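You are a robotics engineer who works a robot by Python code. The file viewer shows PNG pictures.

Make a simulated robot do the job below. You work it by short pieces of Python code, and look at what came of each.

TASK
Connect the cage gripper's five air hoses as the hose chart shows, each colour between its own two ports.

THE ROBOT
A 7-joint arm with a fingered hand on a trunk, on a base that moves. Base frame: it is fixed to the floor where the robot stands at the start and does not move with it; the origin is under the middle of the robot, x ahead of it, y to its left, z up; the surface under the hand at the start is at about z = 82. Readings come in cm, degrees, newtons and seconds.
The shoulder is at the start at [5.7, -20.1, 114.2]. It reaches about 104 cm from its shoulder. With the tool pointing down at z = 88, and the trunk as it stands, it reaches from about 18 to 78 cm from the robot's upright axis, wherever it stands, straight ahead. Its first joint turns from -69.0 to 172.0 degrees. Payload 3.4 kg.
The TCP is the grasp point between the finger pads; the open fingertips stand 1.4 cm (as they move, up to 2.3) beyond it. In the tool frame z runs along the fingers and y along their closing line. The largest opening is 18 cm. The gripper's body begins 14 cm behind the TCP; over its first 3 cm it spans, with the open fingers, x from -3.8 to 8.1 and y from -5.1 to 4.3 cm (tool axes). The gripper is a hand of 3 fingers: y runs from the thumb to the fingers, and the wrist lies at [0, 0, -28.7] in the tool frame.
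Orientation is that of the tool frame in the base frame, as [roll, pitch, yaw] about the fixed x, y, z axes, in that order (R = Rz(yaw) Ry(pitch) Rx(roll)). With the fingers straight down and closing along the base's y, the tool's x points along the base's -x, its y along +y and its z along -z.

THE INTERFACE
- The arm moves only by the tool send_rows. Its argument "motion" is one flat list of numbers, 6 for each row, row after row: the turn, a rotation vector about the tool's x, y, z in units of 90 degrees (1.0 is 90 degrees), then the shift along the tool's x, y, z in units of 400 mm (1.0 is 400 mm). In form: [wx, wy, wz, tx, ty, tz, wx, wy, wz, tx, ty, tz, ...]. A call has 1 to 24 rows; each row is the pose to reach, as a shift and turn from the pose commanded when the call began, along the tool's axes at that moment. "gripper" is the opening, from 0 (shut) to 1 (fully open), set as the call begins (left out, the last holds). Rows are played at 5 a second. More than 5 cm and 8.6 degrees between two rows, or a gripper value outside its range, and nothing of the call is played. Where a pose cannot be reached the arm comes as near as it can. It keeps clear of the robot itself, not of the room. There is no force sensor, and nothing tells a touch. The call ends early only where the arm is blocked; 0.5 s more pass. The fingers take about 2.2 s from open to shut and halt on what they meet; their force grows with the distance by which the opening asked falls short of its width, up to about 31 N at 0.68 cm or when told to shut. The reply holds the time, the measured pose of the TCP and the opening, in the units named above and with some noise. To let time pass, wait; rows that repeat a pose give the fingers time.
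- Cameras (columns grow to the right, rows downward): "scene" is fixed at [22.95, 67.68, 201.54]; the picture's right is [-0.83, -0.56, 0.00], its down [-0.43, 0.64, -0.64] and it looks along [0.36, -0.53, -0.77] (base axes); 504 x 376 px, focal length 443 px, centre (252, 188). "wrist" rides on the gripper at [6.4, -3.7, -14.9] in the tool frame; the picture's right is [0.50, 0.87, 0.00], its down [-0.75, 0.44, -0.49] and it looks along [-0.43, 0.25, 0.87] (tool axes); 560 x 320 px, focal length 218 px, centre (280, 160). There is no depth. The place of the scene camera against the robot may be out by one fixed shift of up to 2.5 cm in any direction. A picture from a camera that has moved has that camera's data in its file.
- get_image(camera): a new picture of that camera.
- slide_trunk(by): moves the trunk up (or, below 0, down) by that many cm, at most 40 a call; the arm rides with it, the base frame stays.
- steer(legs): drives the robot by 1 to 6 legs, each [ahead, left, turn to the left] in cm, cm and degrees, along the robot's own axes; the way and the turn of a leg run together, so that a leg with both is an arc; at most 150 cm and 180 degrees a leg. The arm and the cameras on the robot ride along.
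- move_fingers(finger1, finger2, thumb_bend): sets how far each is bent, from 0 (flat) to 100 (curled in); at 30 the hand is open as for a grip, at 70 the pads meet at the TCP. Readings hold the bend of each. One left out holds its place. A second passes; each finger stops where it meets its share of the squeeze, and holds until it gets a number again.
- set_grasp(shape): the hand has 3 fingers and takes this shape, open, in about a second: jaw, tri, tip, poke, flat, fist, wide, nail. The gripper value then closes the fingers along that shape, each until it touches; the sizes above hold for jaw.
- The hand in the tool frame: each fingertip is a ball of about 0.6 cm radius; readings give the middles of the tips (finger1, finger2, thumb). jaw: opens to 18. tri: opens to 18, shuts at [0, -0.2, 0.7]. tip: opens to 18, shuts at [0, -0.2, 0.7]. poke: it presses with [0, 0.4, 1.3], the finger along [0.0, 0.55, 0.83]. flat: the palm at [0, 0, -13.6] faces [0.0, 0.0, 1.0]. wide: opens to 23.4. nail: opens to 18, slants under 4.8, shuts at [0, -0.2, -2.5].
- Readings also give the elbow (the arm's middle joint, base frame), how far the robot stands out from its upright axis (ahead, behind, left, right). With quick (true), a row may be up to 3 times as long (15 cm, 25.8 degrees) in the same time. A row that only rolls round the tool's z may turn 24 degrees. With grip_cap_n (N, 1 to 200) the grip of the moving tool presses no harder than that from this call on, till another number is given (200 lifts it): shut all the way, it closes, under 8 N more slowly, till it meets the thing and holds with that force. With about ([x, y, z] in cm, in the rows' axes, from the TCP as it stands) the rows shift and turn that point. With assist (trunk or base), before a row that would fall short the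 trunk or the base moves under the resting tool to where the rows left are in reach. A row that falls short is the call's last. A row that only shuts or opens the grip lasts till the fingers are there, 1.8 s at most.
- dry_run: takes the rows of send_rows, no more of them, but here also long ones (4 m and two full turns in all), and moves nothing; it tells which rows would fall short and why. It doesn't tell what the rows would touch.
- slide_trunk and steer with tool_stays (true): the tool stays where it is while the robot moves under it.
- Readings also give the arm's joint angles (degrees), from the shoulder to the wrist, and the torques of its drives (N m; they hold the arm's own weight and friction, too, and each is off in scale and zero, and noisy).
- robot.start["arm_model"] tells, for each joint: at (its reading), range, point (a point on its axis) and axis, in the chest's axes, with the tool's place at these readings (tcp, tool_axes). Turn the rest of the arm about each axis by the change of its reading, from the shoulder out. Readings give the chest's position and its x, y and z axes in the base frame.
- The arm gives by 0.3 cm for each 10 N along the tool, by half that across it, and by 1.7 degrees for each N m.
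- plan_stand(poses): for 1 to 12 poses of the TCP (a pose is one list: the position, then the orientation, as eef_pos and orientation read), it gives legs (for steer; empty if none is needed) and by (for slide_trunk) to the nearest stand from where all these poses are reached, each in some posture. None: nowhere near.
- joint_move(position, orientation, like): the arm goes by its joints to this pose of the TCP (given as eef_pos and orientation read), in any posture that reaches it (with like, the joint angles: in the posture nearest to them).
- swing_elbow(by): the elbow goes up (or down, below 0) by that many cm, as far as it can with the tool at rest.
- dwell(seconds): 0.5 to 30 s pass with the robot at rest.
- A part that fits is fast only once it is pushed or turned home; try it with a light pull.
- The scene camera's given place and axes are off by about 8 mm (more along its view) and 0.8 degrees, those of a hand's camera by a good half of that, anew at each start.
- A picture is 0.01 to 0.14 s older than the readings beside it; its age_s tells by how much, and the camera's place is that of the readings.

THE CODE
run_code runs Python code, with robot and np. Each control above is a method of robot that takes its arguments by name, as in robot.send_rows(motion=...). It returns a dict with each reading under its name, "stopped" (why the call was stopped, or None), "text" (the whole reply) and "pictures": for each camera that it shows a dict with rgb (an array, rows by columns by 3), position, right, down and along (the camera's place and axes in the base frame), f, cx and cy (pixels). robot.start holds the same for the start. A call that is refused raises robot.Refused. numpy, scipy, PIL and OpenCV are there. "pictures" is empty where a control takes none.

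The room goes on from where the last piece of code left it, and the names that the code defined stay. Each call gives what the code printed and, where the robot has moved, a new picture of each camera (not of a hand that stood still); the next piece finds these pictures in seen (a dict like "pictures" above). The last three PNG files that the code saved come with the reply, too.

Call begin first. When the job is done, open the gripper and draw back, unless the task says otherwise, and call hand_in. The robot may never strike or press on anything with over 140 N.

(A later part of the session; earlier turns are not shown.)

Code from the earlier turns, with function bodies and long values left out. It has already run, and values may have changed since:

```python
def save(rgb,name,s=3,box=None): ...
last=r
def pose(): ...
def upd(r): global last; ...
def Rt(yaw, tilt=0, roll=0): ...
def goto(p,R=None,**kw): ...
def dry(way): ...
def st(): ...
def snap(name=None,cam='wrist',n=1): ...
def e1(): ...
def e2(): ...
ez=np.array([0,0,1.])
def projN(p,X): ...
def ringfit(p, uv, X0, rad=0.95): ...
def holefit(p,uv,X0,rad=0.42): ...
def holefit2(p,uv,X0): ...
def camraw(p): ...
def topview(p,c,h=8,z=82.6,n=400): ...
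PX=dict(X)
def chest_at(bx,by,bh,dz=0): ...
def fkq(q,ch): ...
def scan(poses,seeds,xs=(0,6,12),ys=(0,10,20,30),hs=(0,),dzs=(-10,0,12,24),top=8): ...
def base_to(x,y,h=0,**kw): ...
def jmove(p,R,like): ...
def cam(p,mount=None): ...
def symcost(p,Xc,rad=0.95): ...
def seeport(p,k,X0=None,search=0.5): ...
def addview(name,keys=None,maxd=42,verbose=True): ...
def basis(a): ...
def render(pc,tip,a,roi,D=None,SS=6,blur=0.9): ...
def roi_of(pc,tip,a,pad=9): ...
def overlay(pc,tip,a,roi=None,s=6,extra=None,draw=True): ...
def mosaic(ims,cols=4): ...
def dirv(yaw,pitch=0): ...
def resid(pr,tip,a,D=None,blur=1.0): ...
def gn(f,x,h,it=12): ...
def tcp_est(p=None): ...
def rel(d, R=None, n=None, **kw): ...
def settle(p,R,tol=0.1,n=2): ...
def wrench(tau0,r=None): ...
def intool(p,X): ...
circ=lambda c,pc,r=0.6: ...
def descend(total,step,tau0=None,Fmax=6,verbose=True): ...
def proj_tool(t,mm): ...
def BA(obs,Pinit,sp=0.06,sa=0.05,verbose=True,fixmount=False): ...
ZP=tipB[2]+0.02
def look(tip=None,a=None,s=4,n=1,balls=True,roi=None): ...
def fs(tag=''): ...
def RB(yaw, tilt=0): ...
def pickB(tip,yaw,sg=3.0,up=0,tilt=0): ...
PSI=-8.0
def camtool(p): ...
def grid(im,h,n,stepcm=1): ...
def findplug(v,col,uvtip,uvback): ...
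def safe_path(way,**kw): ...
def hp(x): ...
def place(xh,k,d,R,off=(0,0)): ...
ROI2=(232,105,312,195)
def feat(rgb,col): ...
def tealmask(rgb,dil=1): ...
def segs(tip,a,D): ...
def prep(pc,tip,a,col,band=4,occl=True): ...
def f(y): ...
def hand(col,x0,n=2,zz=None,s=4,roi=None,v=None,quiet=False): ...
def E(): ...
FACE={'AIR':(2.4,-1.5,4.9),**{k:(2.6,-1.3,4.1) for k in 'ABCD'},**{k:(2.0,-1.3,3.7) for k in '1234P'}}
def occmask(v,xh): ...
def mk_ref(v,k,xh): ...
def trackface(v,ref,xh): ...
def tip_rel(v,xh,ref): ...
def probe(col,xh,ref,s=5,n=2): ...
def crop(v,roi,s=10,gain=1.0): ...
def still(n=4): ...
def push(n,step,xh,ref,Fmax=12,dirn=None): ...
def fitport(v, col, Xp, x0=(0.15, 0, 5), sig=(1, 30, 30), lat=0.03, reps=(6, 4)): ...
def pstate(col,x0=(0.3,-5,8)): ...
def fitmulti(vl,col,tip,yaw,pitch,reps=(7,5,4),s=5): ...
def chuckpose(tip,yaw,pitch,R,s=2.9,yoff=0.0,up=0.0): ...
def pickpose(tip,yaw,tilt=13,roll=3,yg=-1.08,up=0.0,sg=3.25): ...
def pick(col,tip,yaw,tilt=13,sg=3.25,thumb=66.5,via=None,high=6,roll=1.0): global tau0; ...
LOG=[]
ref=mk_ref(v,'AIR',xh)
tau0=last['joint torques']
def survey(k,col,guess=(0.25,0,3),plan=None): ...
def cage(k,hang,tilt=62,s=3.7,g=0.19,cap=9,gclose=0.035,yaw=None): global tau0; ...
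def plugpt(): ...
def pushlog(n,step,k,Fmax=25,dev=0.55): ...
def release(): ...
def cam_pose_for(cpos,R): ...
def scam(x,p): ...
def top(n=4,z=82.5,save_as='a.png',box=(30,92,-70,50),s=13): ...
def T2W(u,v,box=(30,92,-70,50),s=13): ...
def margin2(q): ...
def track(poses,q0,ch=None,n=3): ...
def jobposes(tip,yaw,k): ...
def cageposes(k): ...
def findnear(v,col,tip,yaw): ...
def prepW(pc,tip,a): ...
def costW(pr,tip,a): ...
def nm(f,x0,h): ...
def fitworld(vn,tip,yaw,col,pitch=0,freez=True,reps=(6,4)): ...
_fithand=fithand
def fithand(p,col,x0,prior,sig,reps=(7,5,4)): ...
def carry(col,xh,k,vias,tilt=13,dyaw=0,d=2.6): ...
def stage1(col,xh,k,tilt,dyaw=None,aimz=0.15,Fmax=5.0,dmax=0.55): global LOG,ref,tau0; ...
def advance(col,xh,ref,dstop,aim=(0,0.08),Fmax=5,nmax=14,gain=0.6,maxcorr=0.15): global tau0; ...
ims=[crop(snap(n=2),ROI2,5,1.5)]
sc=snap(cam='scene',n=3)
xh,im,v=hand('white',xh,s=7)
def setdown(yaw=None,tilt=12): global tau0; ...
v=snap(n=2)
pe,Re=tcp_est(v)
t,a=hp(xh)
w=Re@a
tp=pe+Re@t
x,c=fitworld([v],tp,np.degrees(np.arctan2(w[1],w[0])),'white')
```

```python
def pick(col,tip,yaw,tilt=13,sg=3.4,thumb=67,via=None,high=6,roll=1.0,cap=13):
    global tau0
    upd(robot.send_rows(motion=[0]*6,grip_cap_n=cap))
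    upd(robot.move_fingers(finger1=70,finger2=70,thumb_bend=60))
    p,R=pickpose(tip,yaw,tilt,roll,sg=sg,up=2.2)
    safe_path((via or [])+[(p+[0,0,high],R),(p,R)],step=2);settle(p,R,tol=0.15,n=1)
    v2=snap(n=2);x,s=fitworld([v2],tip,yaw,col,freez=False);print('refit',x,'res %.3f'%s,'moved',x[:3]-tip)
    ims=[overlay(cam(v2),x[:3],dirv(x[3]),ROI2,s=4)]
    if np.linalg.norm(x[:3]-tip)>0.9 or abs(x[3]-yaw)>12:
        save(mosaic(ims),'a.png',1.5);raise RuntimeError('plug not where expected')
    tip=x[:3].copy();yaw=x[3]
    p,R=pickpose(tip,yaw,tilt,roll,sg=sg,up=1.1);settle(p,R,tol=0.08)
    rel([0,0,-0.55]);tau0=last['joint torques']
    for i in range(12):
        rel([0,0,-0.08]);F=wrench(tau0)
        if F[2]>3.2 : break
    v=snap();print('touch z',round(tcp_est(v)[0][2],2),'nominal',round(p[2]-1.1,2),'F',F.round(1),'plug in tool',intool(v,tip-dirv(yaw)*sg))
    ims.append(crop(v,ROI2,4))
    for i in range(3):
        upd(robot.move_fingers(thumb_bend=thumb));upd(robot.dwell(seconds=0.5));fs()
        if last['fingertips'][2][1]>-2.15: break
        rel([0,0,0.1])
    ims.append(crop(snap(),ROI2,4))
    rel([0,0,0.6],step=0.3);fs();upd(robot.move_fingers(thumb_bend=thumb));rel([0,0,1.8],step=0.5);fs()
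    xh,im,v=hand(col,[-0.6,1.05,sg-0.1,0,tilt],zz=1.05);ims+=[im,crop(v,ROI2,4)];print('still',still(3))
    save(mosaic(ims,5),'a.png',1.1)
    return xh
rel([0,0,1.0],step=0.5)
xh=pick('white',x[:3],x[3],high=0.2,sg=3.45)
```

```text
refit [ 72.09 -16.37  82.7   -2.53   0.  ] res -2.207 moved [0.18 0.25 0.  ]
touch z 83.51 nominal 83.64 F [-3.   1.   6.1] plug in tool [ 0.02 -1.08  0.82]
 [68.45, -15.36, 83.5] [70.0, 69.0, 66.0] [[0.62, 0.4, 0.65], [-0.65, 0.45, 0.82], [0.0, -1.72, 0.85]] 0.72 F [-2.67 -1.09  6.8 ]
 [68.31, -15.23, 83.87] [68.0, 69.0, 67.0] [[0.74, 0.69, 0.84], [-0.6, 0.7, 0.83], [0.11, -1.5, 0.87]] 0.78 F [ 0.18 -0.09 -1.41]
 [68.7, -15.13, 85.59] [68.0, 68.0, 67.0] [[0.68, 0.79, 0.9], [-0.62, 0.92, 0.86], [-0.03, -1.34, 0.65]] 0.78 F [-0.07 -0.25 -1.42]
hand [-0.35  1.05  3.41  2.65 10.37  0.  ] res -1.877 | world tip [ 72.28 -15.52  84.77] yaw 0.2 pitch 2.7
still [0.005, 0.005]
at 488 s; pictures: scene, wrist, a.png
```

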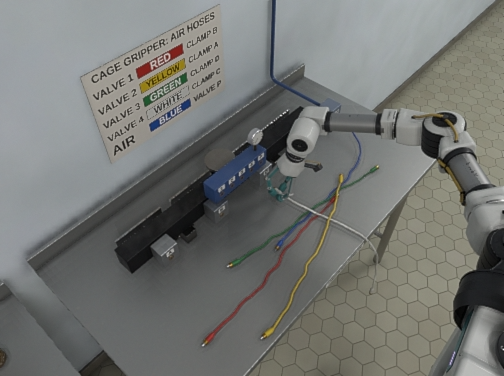

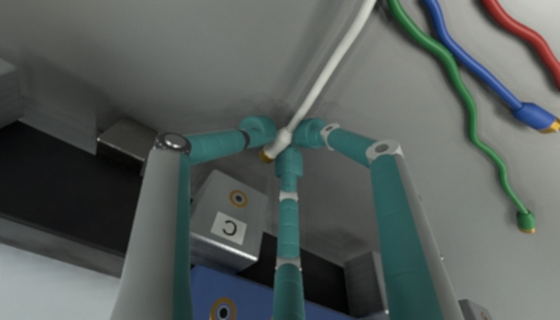

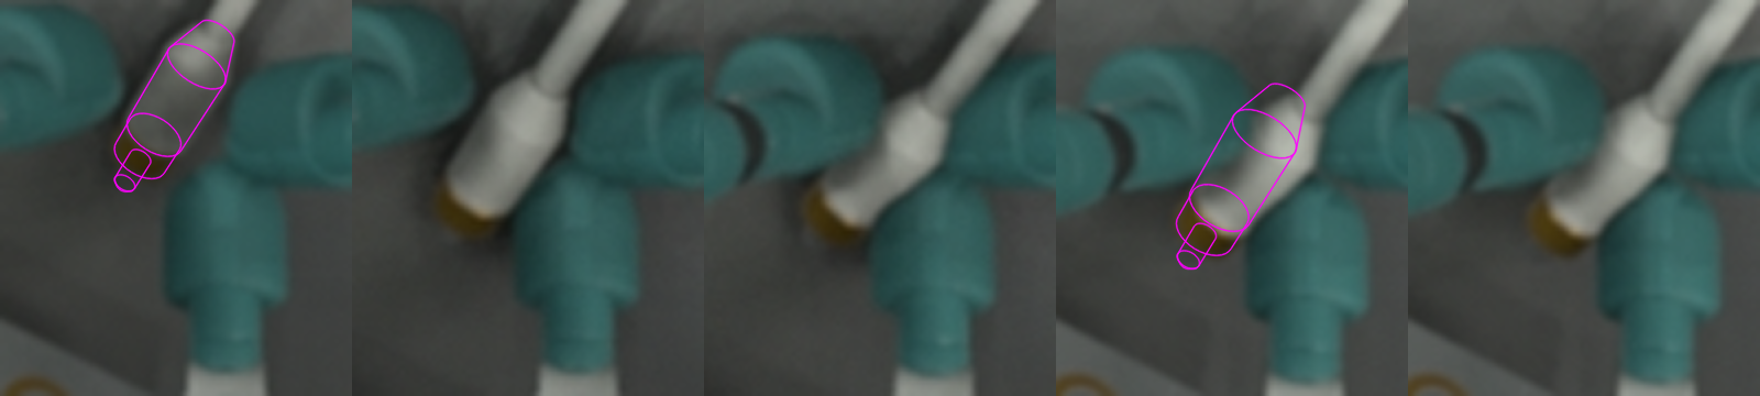

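```python
def fithand(p,col,x0,prior,sig,reps=(7,5,4)):
    T=np.array(p['tips']);y0=((T[0,1]+T[1,1])/2+T[2,1])/2+0.1
    if col!='white':
        return _fithand(p,col,np.r_[y0,x0[1:]],np.r_[y0,prior[1:]],sig,reps)
    pc=camtool(p);x=np.array(x0[:5],float);x[1]=prior[1];idx=[0,2,3,4]
    def full(y): z=x.copy();z[idx]=y;return z
    best=None
    for yw in (-8,-2,4):
        y=np.array([y0,x0[2],yw,11.])
        for rep in range(2):
            pr=prepW(pc,*hp(full(y)))
            y,c=nm(lambda y:costW(pr,*hp(full(y)))+0.01*(((y-np.array([y0,3.25,-3,10]))/np.array([.08,.3,6,3]))**2).sum(),y,[.1,.15,3,3])
        if best is None or c<best[0]: best=(c,y)
    return np.r_[full(best[1]),0],best[0]
p,R=place(xh,'C',2.8,Rt(PSI+4,13));p0,R0=pose()
safe_path([(p0+[-0.5,0,1.5],R0),(p,R)],step=0.8);fs()
xh,im,v=hand('white',xh,s=7)
save(mosaic([im,crop(v,ROI2,7,1.4)]),'a.png',1)
```

```text
[67.67, -15.57, 88.43] [68.0, 68.0, 67.0] [[0.68, 0.79, 0.9], [-0.62, 0.92, 0.86], [-0.03, -1.34, 0.65]] 0.79 F [-1.53 -1.15  0.17]
hand [-0.07  1.05  3.48 -4.09 10.88  0.  ] res -2.059 | world tip [ 71.34 -16.11  87.52] yaw -7.8 pitch 2.1
at 489 s; pictures: scene, wrist, a.png
```

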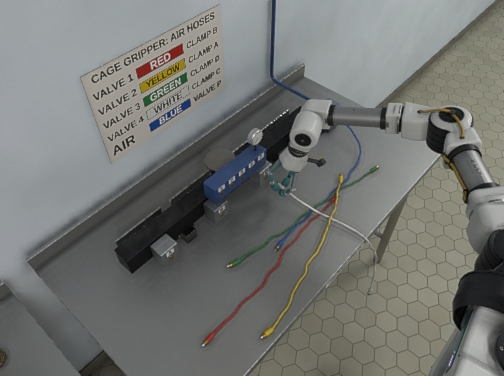

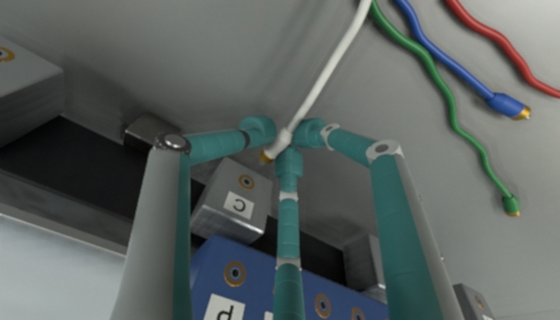

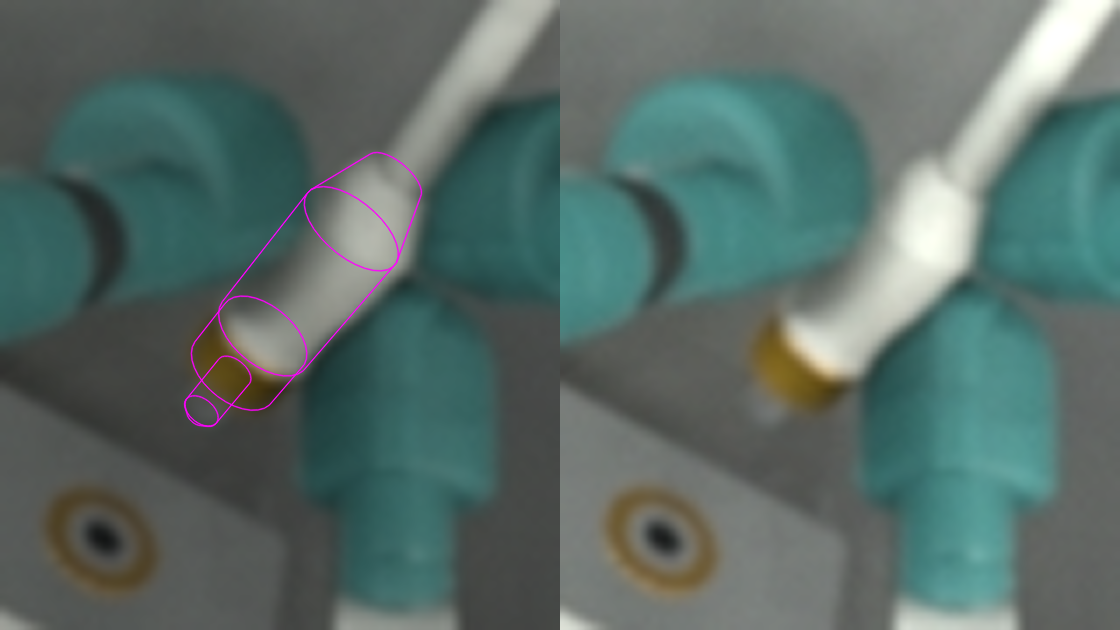

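```python
ZZ=0.9
xh=stage1('white',xh,'C',13,dyaw=4.5,aimz=0.1,dmax=0.7)
```

```text
hand [-0.11  0.9   3.37 -3.4  11.14  0.  ] res -2.080 | world tip [ 71.88 -15.87  87.56] yaw -7.0 pitch 2.0
tip [-2.14  0.    0.15] q 0.12 F [0. 0. 0.] [ 0.68  0.79  0.9  -0.62  0.92  0.86 -0.03 -1.34  0.65]
tip [-1.8  -0.07  0.12] q 0.19 F [ 0.3  0.2 -0.4] [ 0.68  0.79  0.9  -0.62  0.92  0.86 -0.03 -1.34  0.65]
tip [-1.3   0.03  0.1 ] q 0.30 F [-0.2 -0.3 -0. ] [ 0.68  0.79  0.9  -0.62  0.92  0.86 -0.03 -1.34  0.65]
tip [-0.94 -0.02  0.12] q 0.38 F [ 0.1 -0.1 -0.3] [ 0.68  0.79  0.9  -0.62  0.92  0.86 -0.03 -1.34  0.65]
tip [-0.75 -0.01  0.13] q 0.39 F [-0.1  0.2 -0.1] [ 0.68  0.79  0.9  -0.62  0.92  0.86 -0.03 -1.34  0.65]
tip [-0.7  -0.02  0.18] q 0.40 F [-0.4  0.1  0.2] [ 0.68  0.79  0.9  -0.62  0.92  0.86 -0.03 -1.34  0.65]
tip [-0.37 -0.02  0.05] q 0.43 F [ 0.2  0.2 -0.2] [ 0.68  0.79  0.9  -0.62  0.92  0.86 -0.03 -1.34  0.65]
tip [-0.2  -0.06  0.07] q 0.44 F [ 0.1  0.1 -0.2] [ 0.68  0.79  0.9  -0.62  0.92  0.86 -0.03 -1.34  0.65]
tip [ 0.1  -0.01  0.07] q 0.43 F [ 0.4 -0.  -0.8] [ 0.68  0.79  0.9  -0.62  0.92  0.86 -0.03 -1.34  0.65]
tip [ 0.35  0.06 -0.03] q 0.43 F [-0.  -0.1 -0.5] [ 0.68  0.79  0.9  -0.62  0.92  0.86 -0.03 -1.34  0.65]
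tip [ 0.49  0.02 -0.13] q 0.39 F [-1.6  0.1 -1.5] [ 0.76  0.89  0.89 -0.62  0.92  0.86 -0.03 -1.34  0.65]
tip [ 0.55  0.01 -0.01] q 0.41 F [-3.6  0.1 -2. ] [ 0.76  0.89  0.89 -0.62  0.92  0.86 -0.03 -1.34  0.65]
tip [ 0.51 -0.09  0.15] q 0.38 F [-4.7  0.1 -2.8] [ 0.76  0.89  0.89 -0.48  0.86  0.85 -0.03 -1.34  0.65]
tip [ 0.79 -0.08 -0.  ] q 0.40 F [-6.8 -0.6 -1.5] [ 0.94  0.87  1.01 -0.48  0.86  0.85 -0.03 -1.34  0.65]
at 502 s; pictures: scene, wrist, a.png
```

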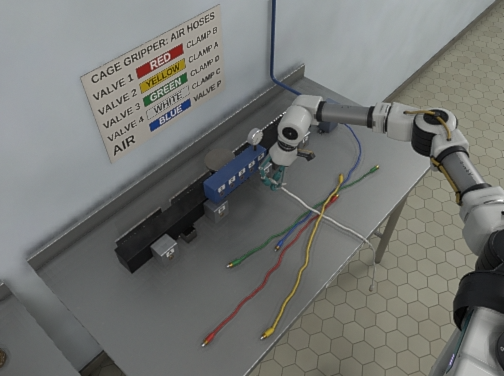

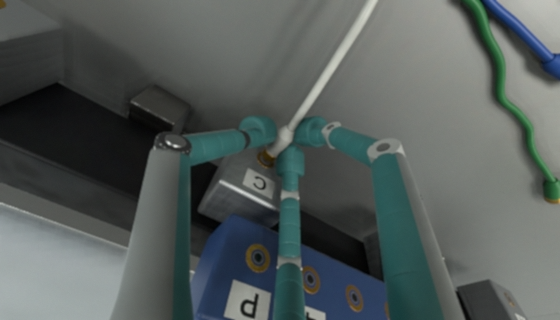

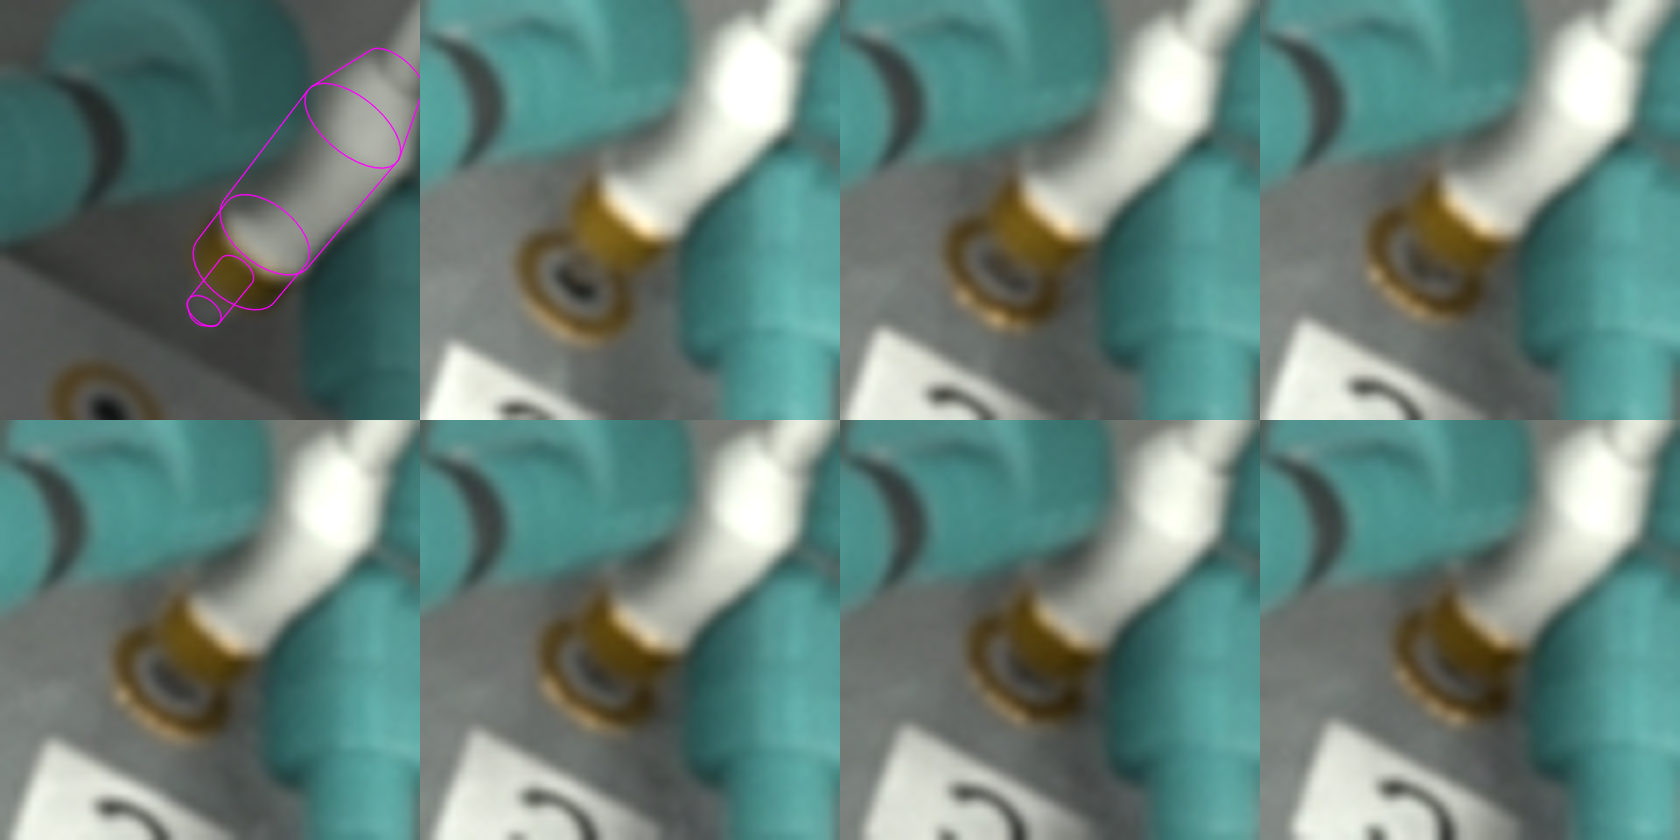

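```python
ims=[]
def look_tip(xh):
    v=snap(n=2);d,w,q=tip_rel(v,xh,ref);print('tip',d,'F',(E()@wrench(tau0)).round(1),np.array(last['fingertips']).ravel());return crop(v,ROI2,5,1.5)
rel(-0.35*e1(),step=0.2);ims.append(look_tip(xh))
upd(robot.move_fingers(thumb_bend=64));ims.append(look_tip(xh))
upd(robot.move_fingers(thumb_bend=62));ims.append(look_tip(xh))
save(mosaic(ims,5),'a.png',1)
```

```text
tip [ 0.63 -0.05  0.12] F [-1.   0.  -3.2] [ 0.78  0.83  0.94 -0.48  0.86  0.85 -0.03 -1.34  0.65]
tip [0.78 0.05 0.2 ] F [ 1.6  2.  -2.1] [ 0.82  0.54  0.89 -0.38  0.72  0.67  0.02 -1.98  0.63]
tip [0.77 0.03 0.18] F [ 1.6  2.3 -2.1] [ 0.76  0.61  0.94 -0.24  0.63  0.73  0.02 -2.46  0.76]
at 504 s; pictures: scene, wrist, a.png
```

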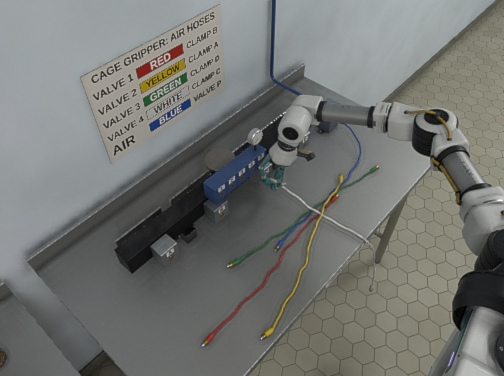

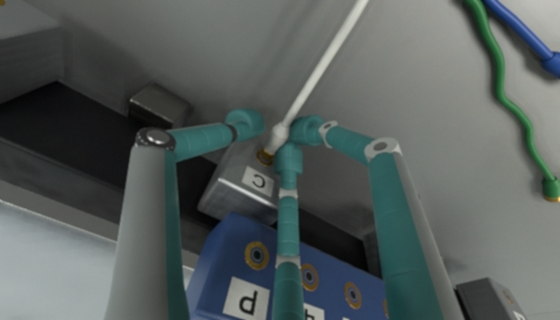

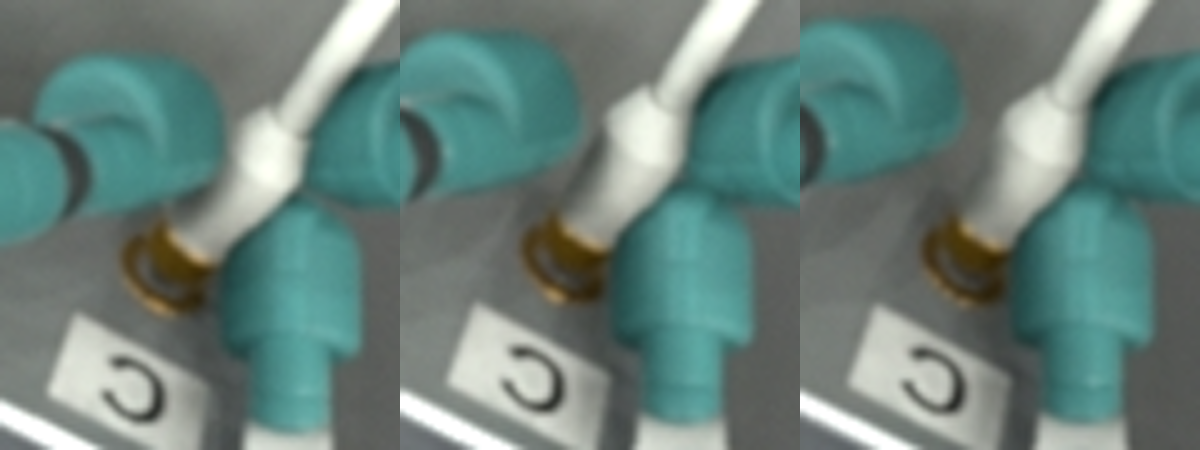

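```python
upd(robot.move_fingers(thumb_bend=60,finger1=65,finger2=66))
rel(E().T@np.array([-0.9,0.1,1.3]),step=0.5);rel(E().T@np.array([-2,0,1.5]),step=1)
upd(robot.send_rows(motion=[0]*6,gripper=0.3))
def fitmultiW(vl,tip,yaw,pitch,k,s=6):
    pcs=[cam(v) for v in vl]
    def ta(x):
        a=dirv(PSI+x[1],x[2]);return PX[k]+a*x[0]+x[3]*e2()+x[4]*ez,a
    x=np.array([(tip-PX[k])@e1(),yaw-PSI,pitch,0,0])
    for rep in range(2):
        prs=[prepW(pc,*ta(x)) for pc in pcs]
        x,c=nm(lambda x:sum(costW(p,*ta(x)) for p in prs)/len(prs)+0.01*((x[3:]/0.05)**2).sum(),x,[.2,3,3,.05,.05])
    return np.r_[ta(x)[0],PSI+x[1],x[2]],[overlay(pc,*ta(x),s=s) for pc in pcs]
def survey(k,col,guess=(0.3,0,4),plan=None):
    hv=[]
    for dp,R in plan or [((-6.5,0,3.5),Rt(PSI,30)),((-6,-3,4),Rt(PSI+35,32))]:
        safe_path([(PX[k]+E().T@np.array(dp),R)],step=1.5)
        hv.append(snap(n=3))
    if col=='white': x,ims=fitmultiW(hv,PX[k]+e1()*guess[0],PSI+guess[1],guess[2],k)
    else: x,ims=fitmulti(hv,col,PX[k]+e1()*guess[0],PSI+guess[1],guess[2],s=6)
    print('tip in port axes',E()@(x[:3]-PX[k]),'yaw rel %.1f pitch %.1f'%(x[3]-PSI,x[4]))
    return x,ims,hv
hang,ims,hv=survey('C','white')
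save(mosaic(ims),'a.png',1.3)
print(dry(cageposes('C')))
```

```text
tip in port axes [0.48 0.03 0.03] yaw rel 6.0 pitch 2.1
every row is in reach
fingertips at the last pose, as now bent (base frame): [[71.4, -14.2, 84.6], [74.1, -14.6, 89.6], [72.0, -19.3, 87.0]]
at 512 s; pictures: scene, wrist, a.png
```

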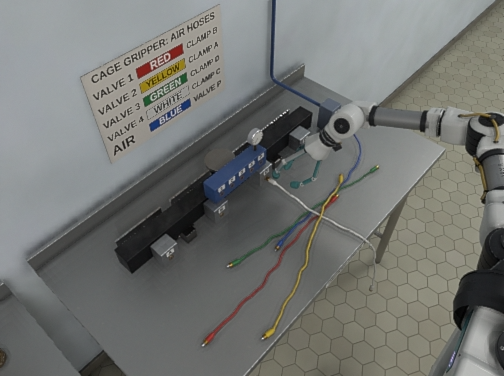

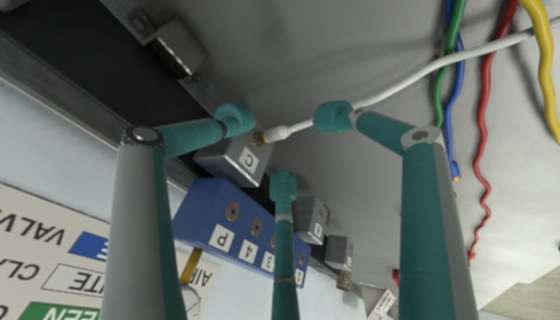

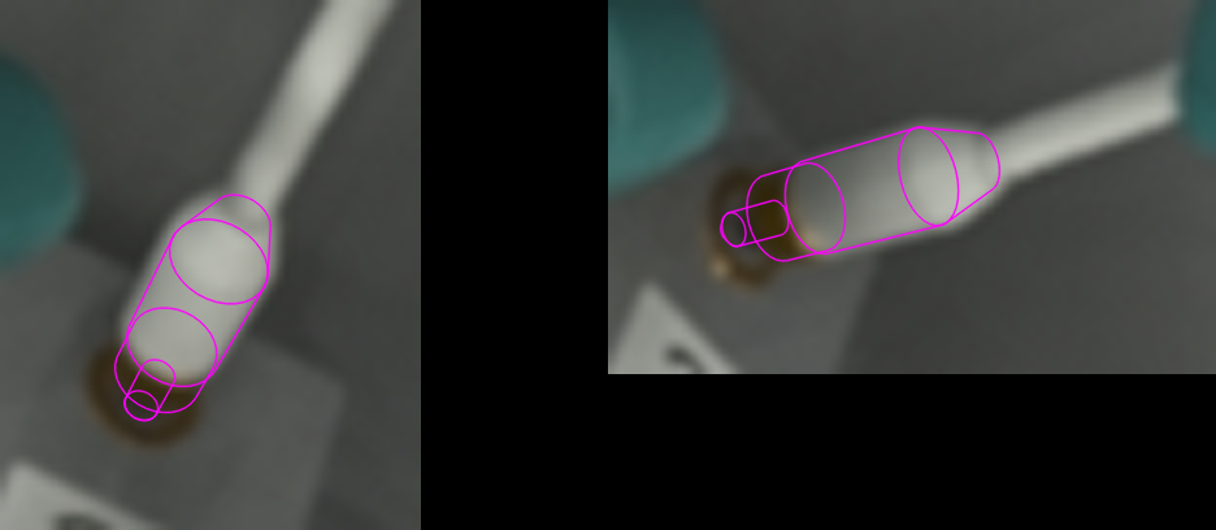

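```python
def drive(k,Fmax=18.0,aim=(-0.15,0.1),nmax=18,step=0.2):
    ims=[];t0=np.array(last['fingertips']);c0=None;hist=[]
    for i in range(nmax):
        v,c,rad=plugpt();F=E()@wrench(tau0);c=c-E()@PX[k]
        c0=c if c0 is None else c0;hist.append((c[0],F[0]))
        print('centre',c,'r %.2f'%rad,'F',F.round(1),np.array(last['fingertips']).ravel());ims.append(crop(v,ROI2,3,1.5))
        if F[0]<-Fmax or c[0]-c0[0]>1.25 or np.abs(np.array(last['fingertips'])-t0).max()>0.6: break
        e=np.array(aim)-c[1:];cor=np.clip(0.7*e,-0.25,0.25);cor[np.abs(e)<0.08]=0
        rel(E().T@np.r_[step if np.abs(e).max()<0.3 else 0.05,cor])
    return ims
def pulltest(k,Fp=6.5):
    v,c0,rad=plugpt();rel(-0.7*e1(),step=0.25)
    for i in range(10):
        v,c,rad=plugpt();F=E()@wrench(tau0);print('pull',c-E()@PX[k],'F',F.round(1))
        if F[0]>Fp or c0[0]-c[0]>0.75: break
        rel(-0.17*e1())
    rel(0.35*e1(),step=0.2)
ims=cage('C',hang,cap=10);st()
ims2=drive('C')
save(mosaic(ims),'a.png',1.2);save(mosaic(ims2,6),'b.png',1)
```

```text
[-0.04 -0.02  0.03]
 [70.48, -16.12, 87.68] [68.0, 68.0, 67.0] [[1.0, 0.67, 0.7], [-0.94, 0.47, 0.57], [-0.02, -1.09, 0.58]] 1.34 F [ 2.11  0.47 -1.12]
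pos [70.48, -16.12, 87.68] ori [-179.5, 61.8, 172.4] w 1.34 q [2.5, 36.8, 6.7, 103.9, -156.3, 45.5, 105.1] base [3.68, 25.29, 0.0] trunk [-37.0, 17.3]
centre [-3.34 -0.31 -0.12] r 1.07 F [ 2.   0.8 -1.1] [ 1.    0.67  0.7  -0.94  0.47  0.57 -0.02 -1.09  0.58]
centre [-3.23 -0.19 -0.17] r 1.07 F [-2.  -0.2 -0.2] [ 1.    0.67  0.7  -0.94  0.47  0.57 -0.02 -1.09  0.58]
centre [-3.23 -0.16  0.05] r 1.06 F [-7.8 -0.2 -0.7] [ 1.    0.67  0.7  -0.85  0.48  0.51 -0.02 -1.09  0.58]
centre [-3.11 -0.14  0.15] r 1.06 F [-11.3  -0.6  -0.9] [ 1.    0.67  0.7  -0.85  0.48  0.51 -0.02 -1.09  0.58]
centre [-2.97 -0.19 -0.04] r 1.04 F [-14.6  -0.8  -0.3] [ 1.    0.67  0.7  -0.7   0.51  0.56 -0.02 -1.09  0.58]
centre [-2.69 -0.28  0.03] r 1.04 F [-9.8  0.2 -1.7] [ 1.    0.67  0.7  -0.7   0.51  0.56 -0.02 -1.09  0.58]
centre [-2.49 -0.13  0.  ] r 1.04 F [-12.8  -1.2  -0.5] [ 1.    0.67  0.7  -0.7   0.51  0.56 -0.02 -1.09  0.58]
centre [-2.55 -0.16  0.06] r 1.03 F [-16.4  -1.1  -1.4] [ 1.08  0.57  0.69 -0.7   0.51  0.56 -0.02 -1.09  0.58]
centre [-2.5  -0.15  0.08] r 1.03 F [-18.3  -0.3  -1.2] [ 1.08  0.57  0.69 -0.7   0.51  0.56 -0.02 -1.09  0.58]
at 529 s; pictures: scene, wrist, a.png, b.png
```

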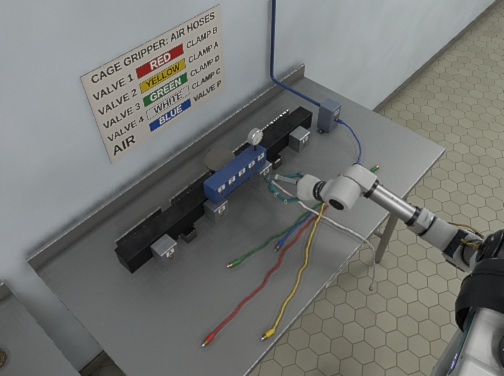

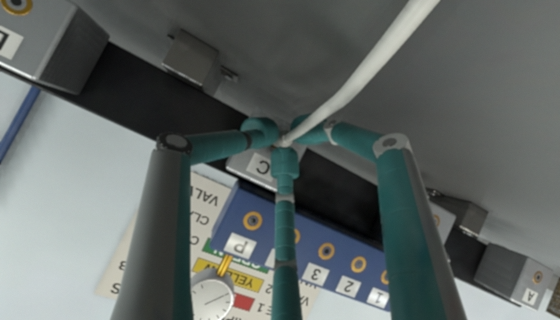

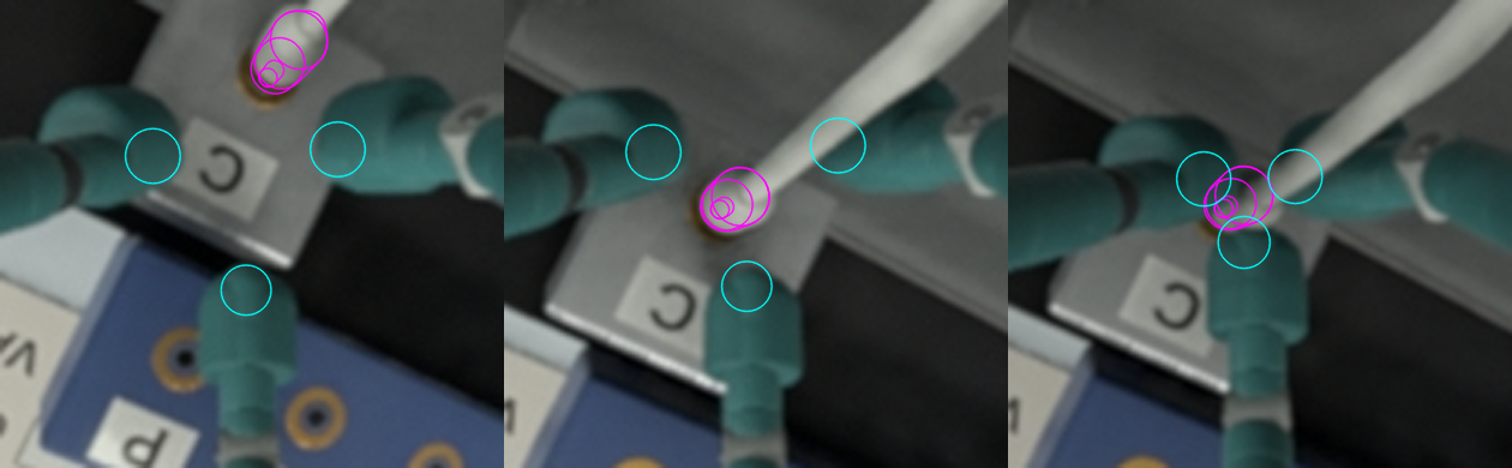

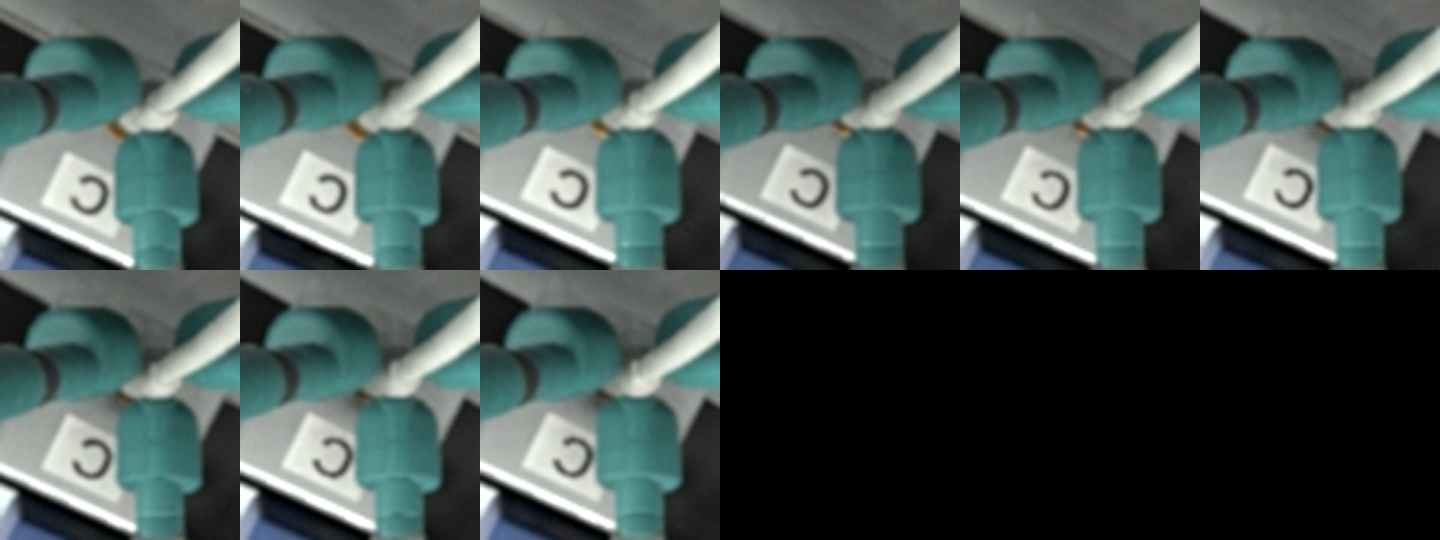

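```python
pulltest('C')
release()
hang,ims,hv=survey('C','white',(0.8,0,1))
uv=projN(cam(hv[1]),PX['C']-1.5*e1()).astype(int)
save(mosaic(ims+[crop(hv[1],(uv[0]-35,uv[1]-30,uv[0]+35,uv[1]+30),7,1.5)]),'b.png',1.0)
p0,R0=pose()
safe_path([(p0+[-4,-4,8],R0),([55,-42,112],Rt(0,10))],step=2.5)
top(box=(20,92,-70,50))
```

```text
pull [-2.6  -0.17  0.12] F [-2.9  1.1 -3.2]
pull [-2.59 -0.16  0.18] F [ 1.7  0.1 -3.8]
pull [-2.6  -0.09  0.25] F [ 3.8  1.1 -4.2]
pull [-2.64 -0.06  0.23] F [ 7.1  0.9 -3.5]
tip in port axes [ 1.25 -0.    0.1 ] yaw rel -0.7 pitch 2.2
at 543 s; pictures: scene, wrist, b.png, a.png
```

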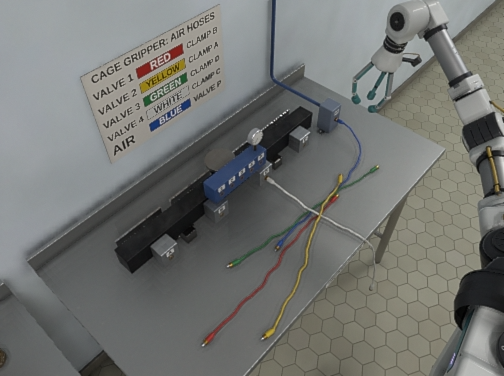

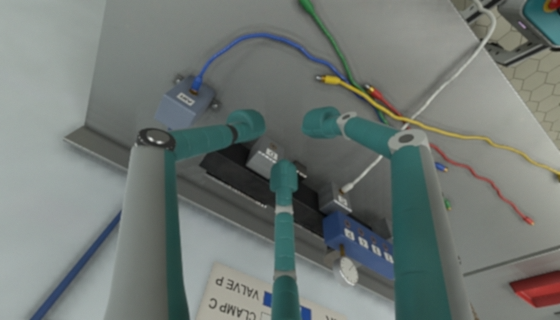

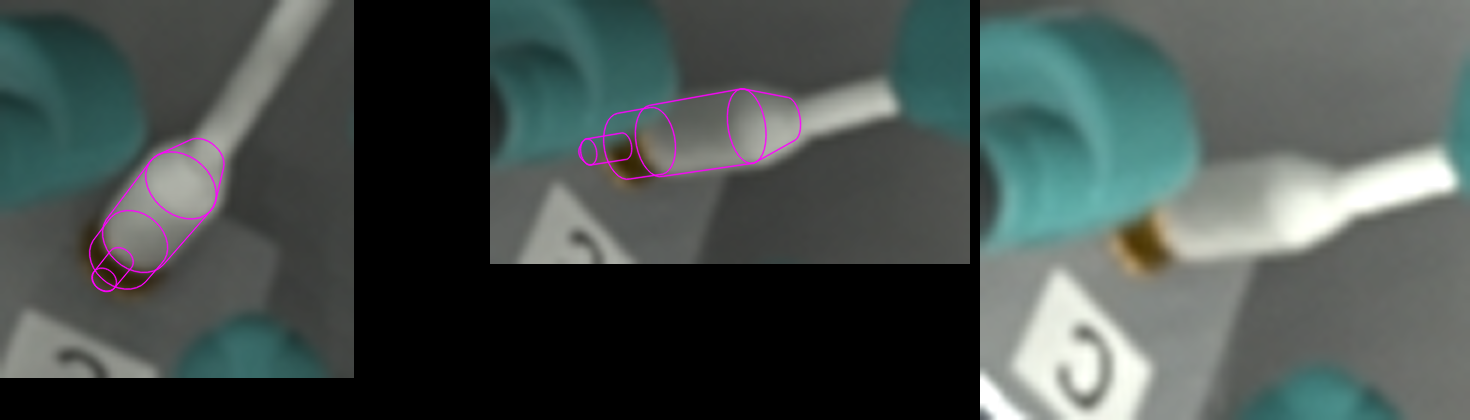

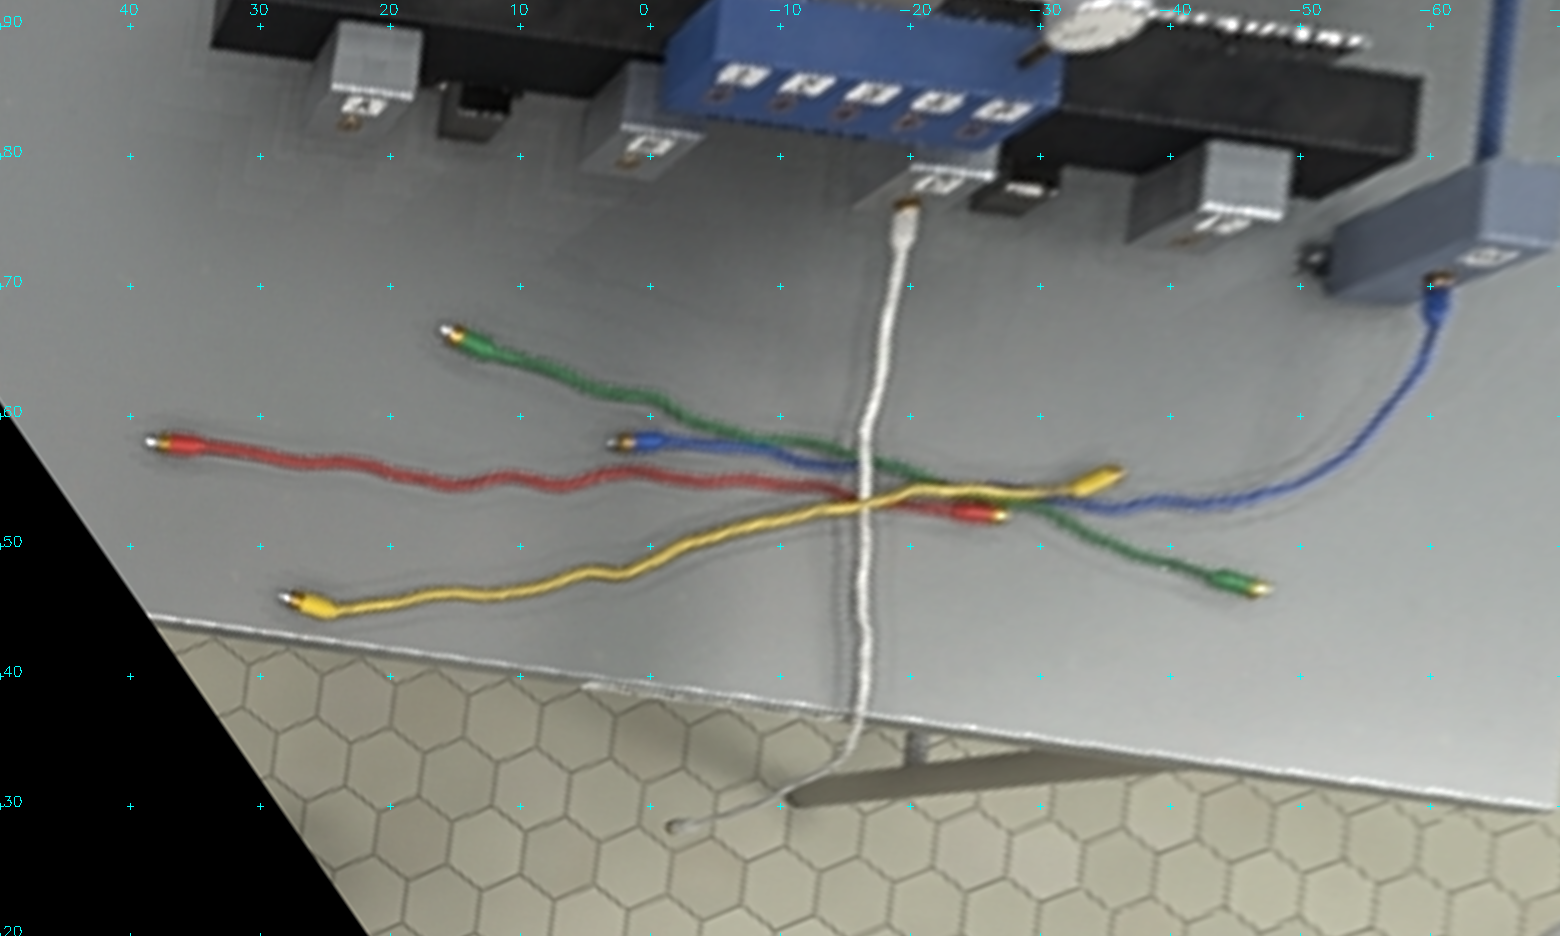

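```python
st();top()
v=snap(cam='scene',n=4);save(np.clip(v['rgb']*1.2,0,255).astype(np.uint8),'b.png',3)
```

```text
pos [54.79, -42.03, 111.93] ori [-179.8, 10.0, 179.8] w 3.52 q [66.4, 71.7, -22.8, 60.0, -118.0, 112.0, 66.4] base [3.68, 25.29, 0.0] trunk [-37.0, 17.3]
at 543 s; pictures: a.png, b.png
```

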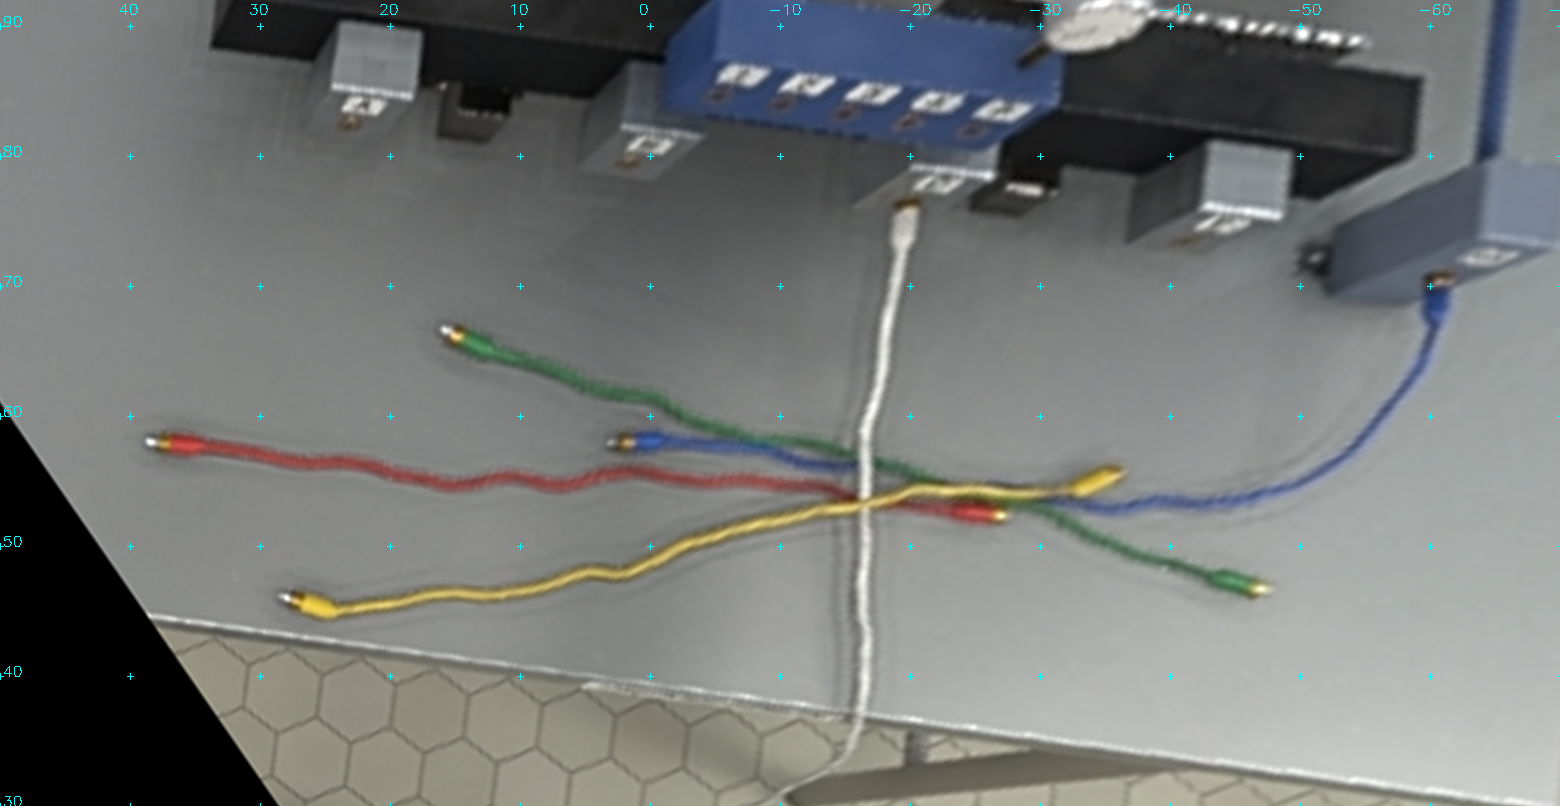

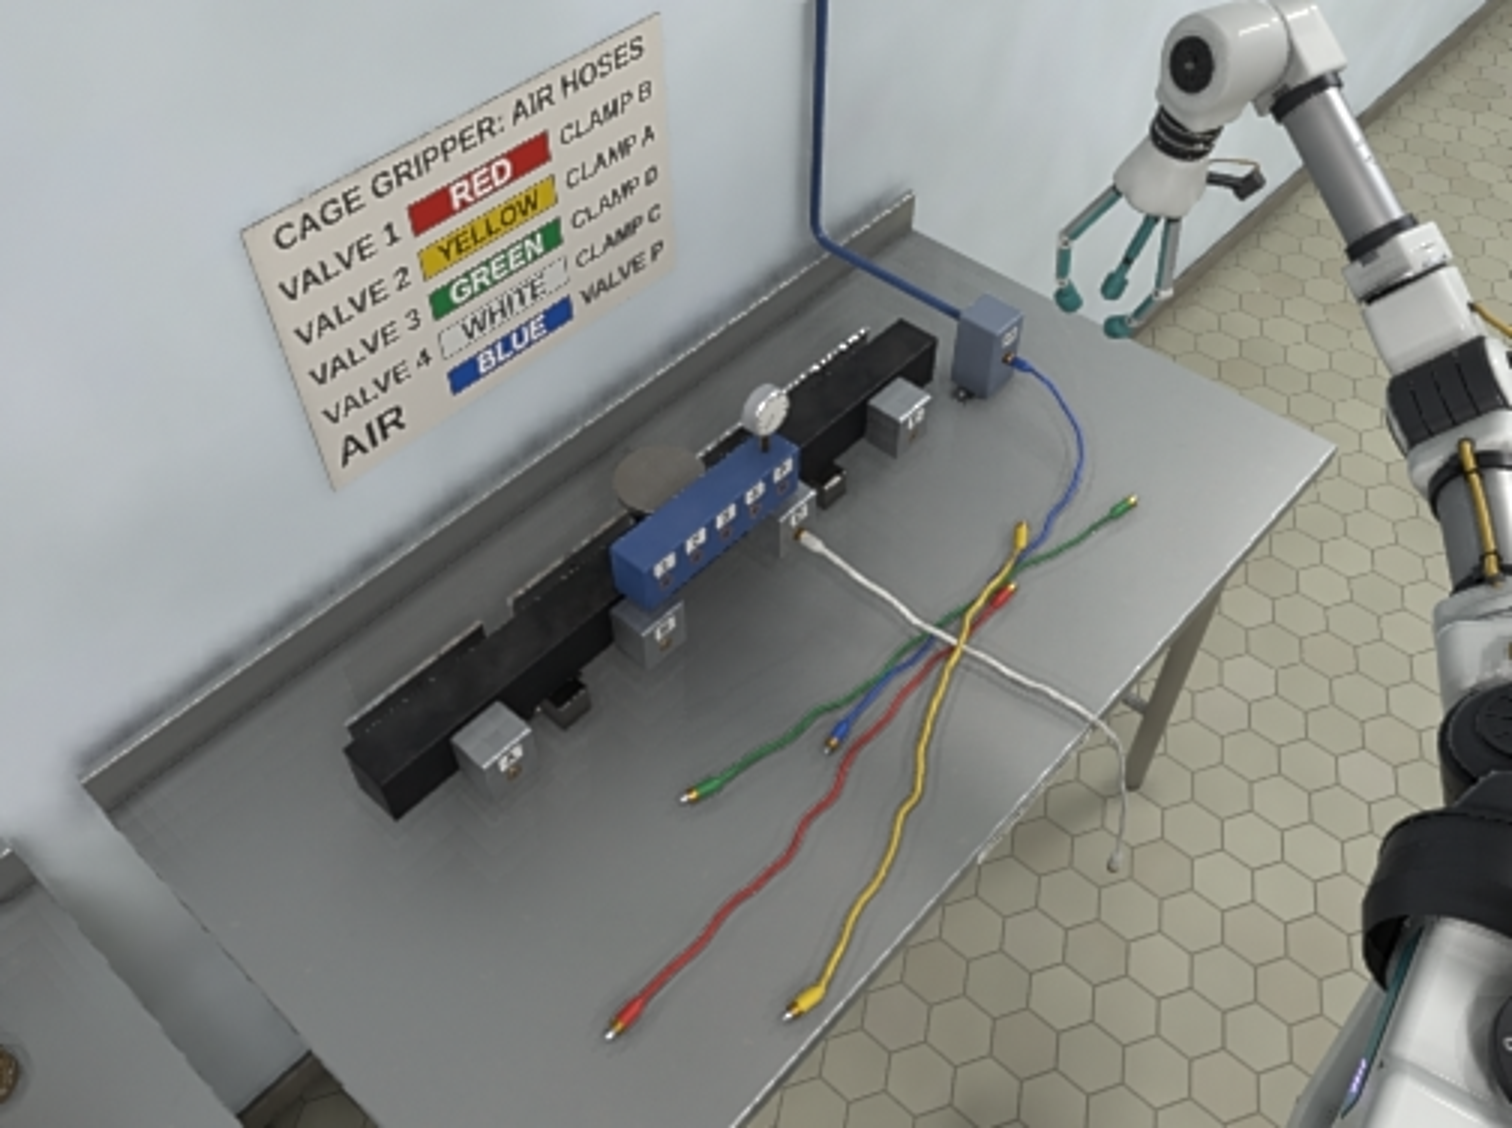

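```python
print(PX.keys(), FACE, ZZ)
QN=[71,57,-84,107,-100,69,56]
tipg=np.array([58,3,ZP])
res=scan(jobposes(tipg,90,'P')+cageposes('P'),[QN],xs=(0,4,8,12),ys=(10,18,25,32,40),dzs=(0,10,20))
```

```text
dict_keys(['1', '2', '3', '4', 'A', 'AIR', 'B', 'C', 'D', 'P']) {'AIR': (2.4, -1.5, 4.9), 'A': (2.6, -1.3, 4.1), 'B': (2.6, -1.3, 4.1), 'C': (2.6, -1.3, 4.1), 'D': (2.6, -1.3, 4.1), '1': (2.0, -1.3, 3.7), '2': (2.0, -1.3, 3.7), '3': (2.0, -1.3, 3.7), '4': (2.0, -1.3, 3.7), 'P': (2.0, -1.3, 3.7)} 0.9
20 (0, 40, 0, 0) [ 71.66  61.45 -84.31  65.81 -80.46  75.77   1.12] [  35.46   70.92  -38.31   81.79 -129.92   25.63  118.02] [ 23.07 -12.79 119.29] [ 13.2  -16.22 115.59]
19 (4, 40, 0, 0) [ 68.69  67.33 -82.3   75.   -81.6   74.45   4.27] [  26.69   76.88  -33.45   89.67 -134.84   24.81  127.48] [ 23.57 -14.8  119.69] [ 13.9  -17.58 117.85]
19 (0, 32, 0, 0) [ 72.42  58.18 -85.15  73.64 -83.29  74.04  12.51] [  22.81   58.6   -16.13   92.89 -144.87   41.07  119.18] [ 24.86 -19.53 118.92] [ 13.47 -20.87 107.91]
18 (8, 40, 0, 0) [ 64.73  72.85 -79.56  83.16 -82.54  73.06   6.69] [  39.63   85.76  -53.38   97.94 -146.12   22.73  147.72] [ 24.11 -16.36 120.23] [ 15.88 -18.7  123.1 ]
17 (4, 40, 0, 10) [ 57.43  61.58 -78.98  66.34 -83.02  66.67  -0.89] [   6.36   50.11    0.47   79.58 -129.71   26.47   89.36] [ 24.84 -12.85 124.88] [ 12.32 -10.02 111.89]
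17 (12, 32, 0, 20) [ 43.39  60.09 -76.89  77.35 -92.52  54.33  11.18] [  -5.81   18.41   23.15   87.89 -133.66   29.8    59.48] [ 30.19 -20.3  130.37] [ 13.37  -1.81 110.02]
17 (0, 40, 0, 10) [ 60.78  55.62 -80.51  56.5  -81.67  68.63  -4.6 ] [  17.29   52.59  -12.28   71.94 -128.22   23.22   92.22] [ 24.23 -10.48 124.21] [ 12.56 -10.63 114.02]
16 (4, 32, 0, 0) [ 69.95  63.52 -83.57  82.51 -84.82  72.99  15.99] [  12.73   61.43   -8.6   100.24 -145.81   41.78  122.48] [ 25.77 -21.54 119.17] [ 13.81 -22.06 108.33]
at 543 s; pictures: none, as the robot has not moved
```

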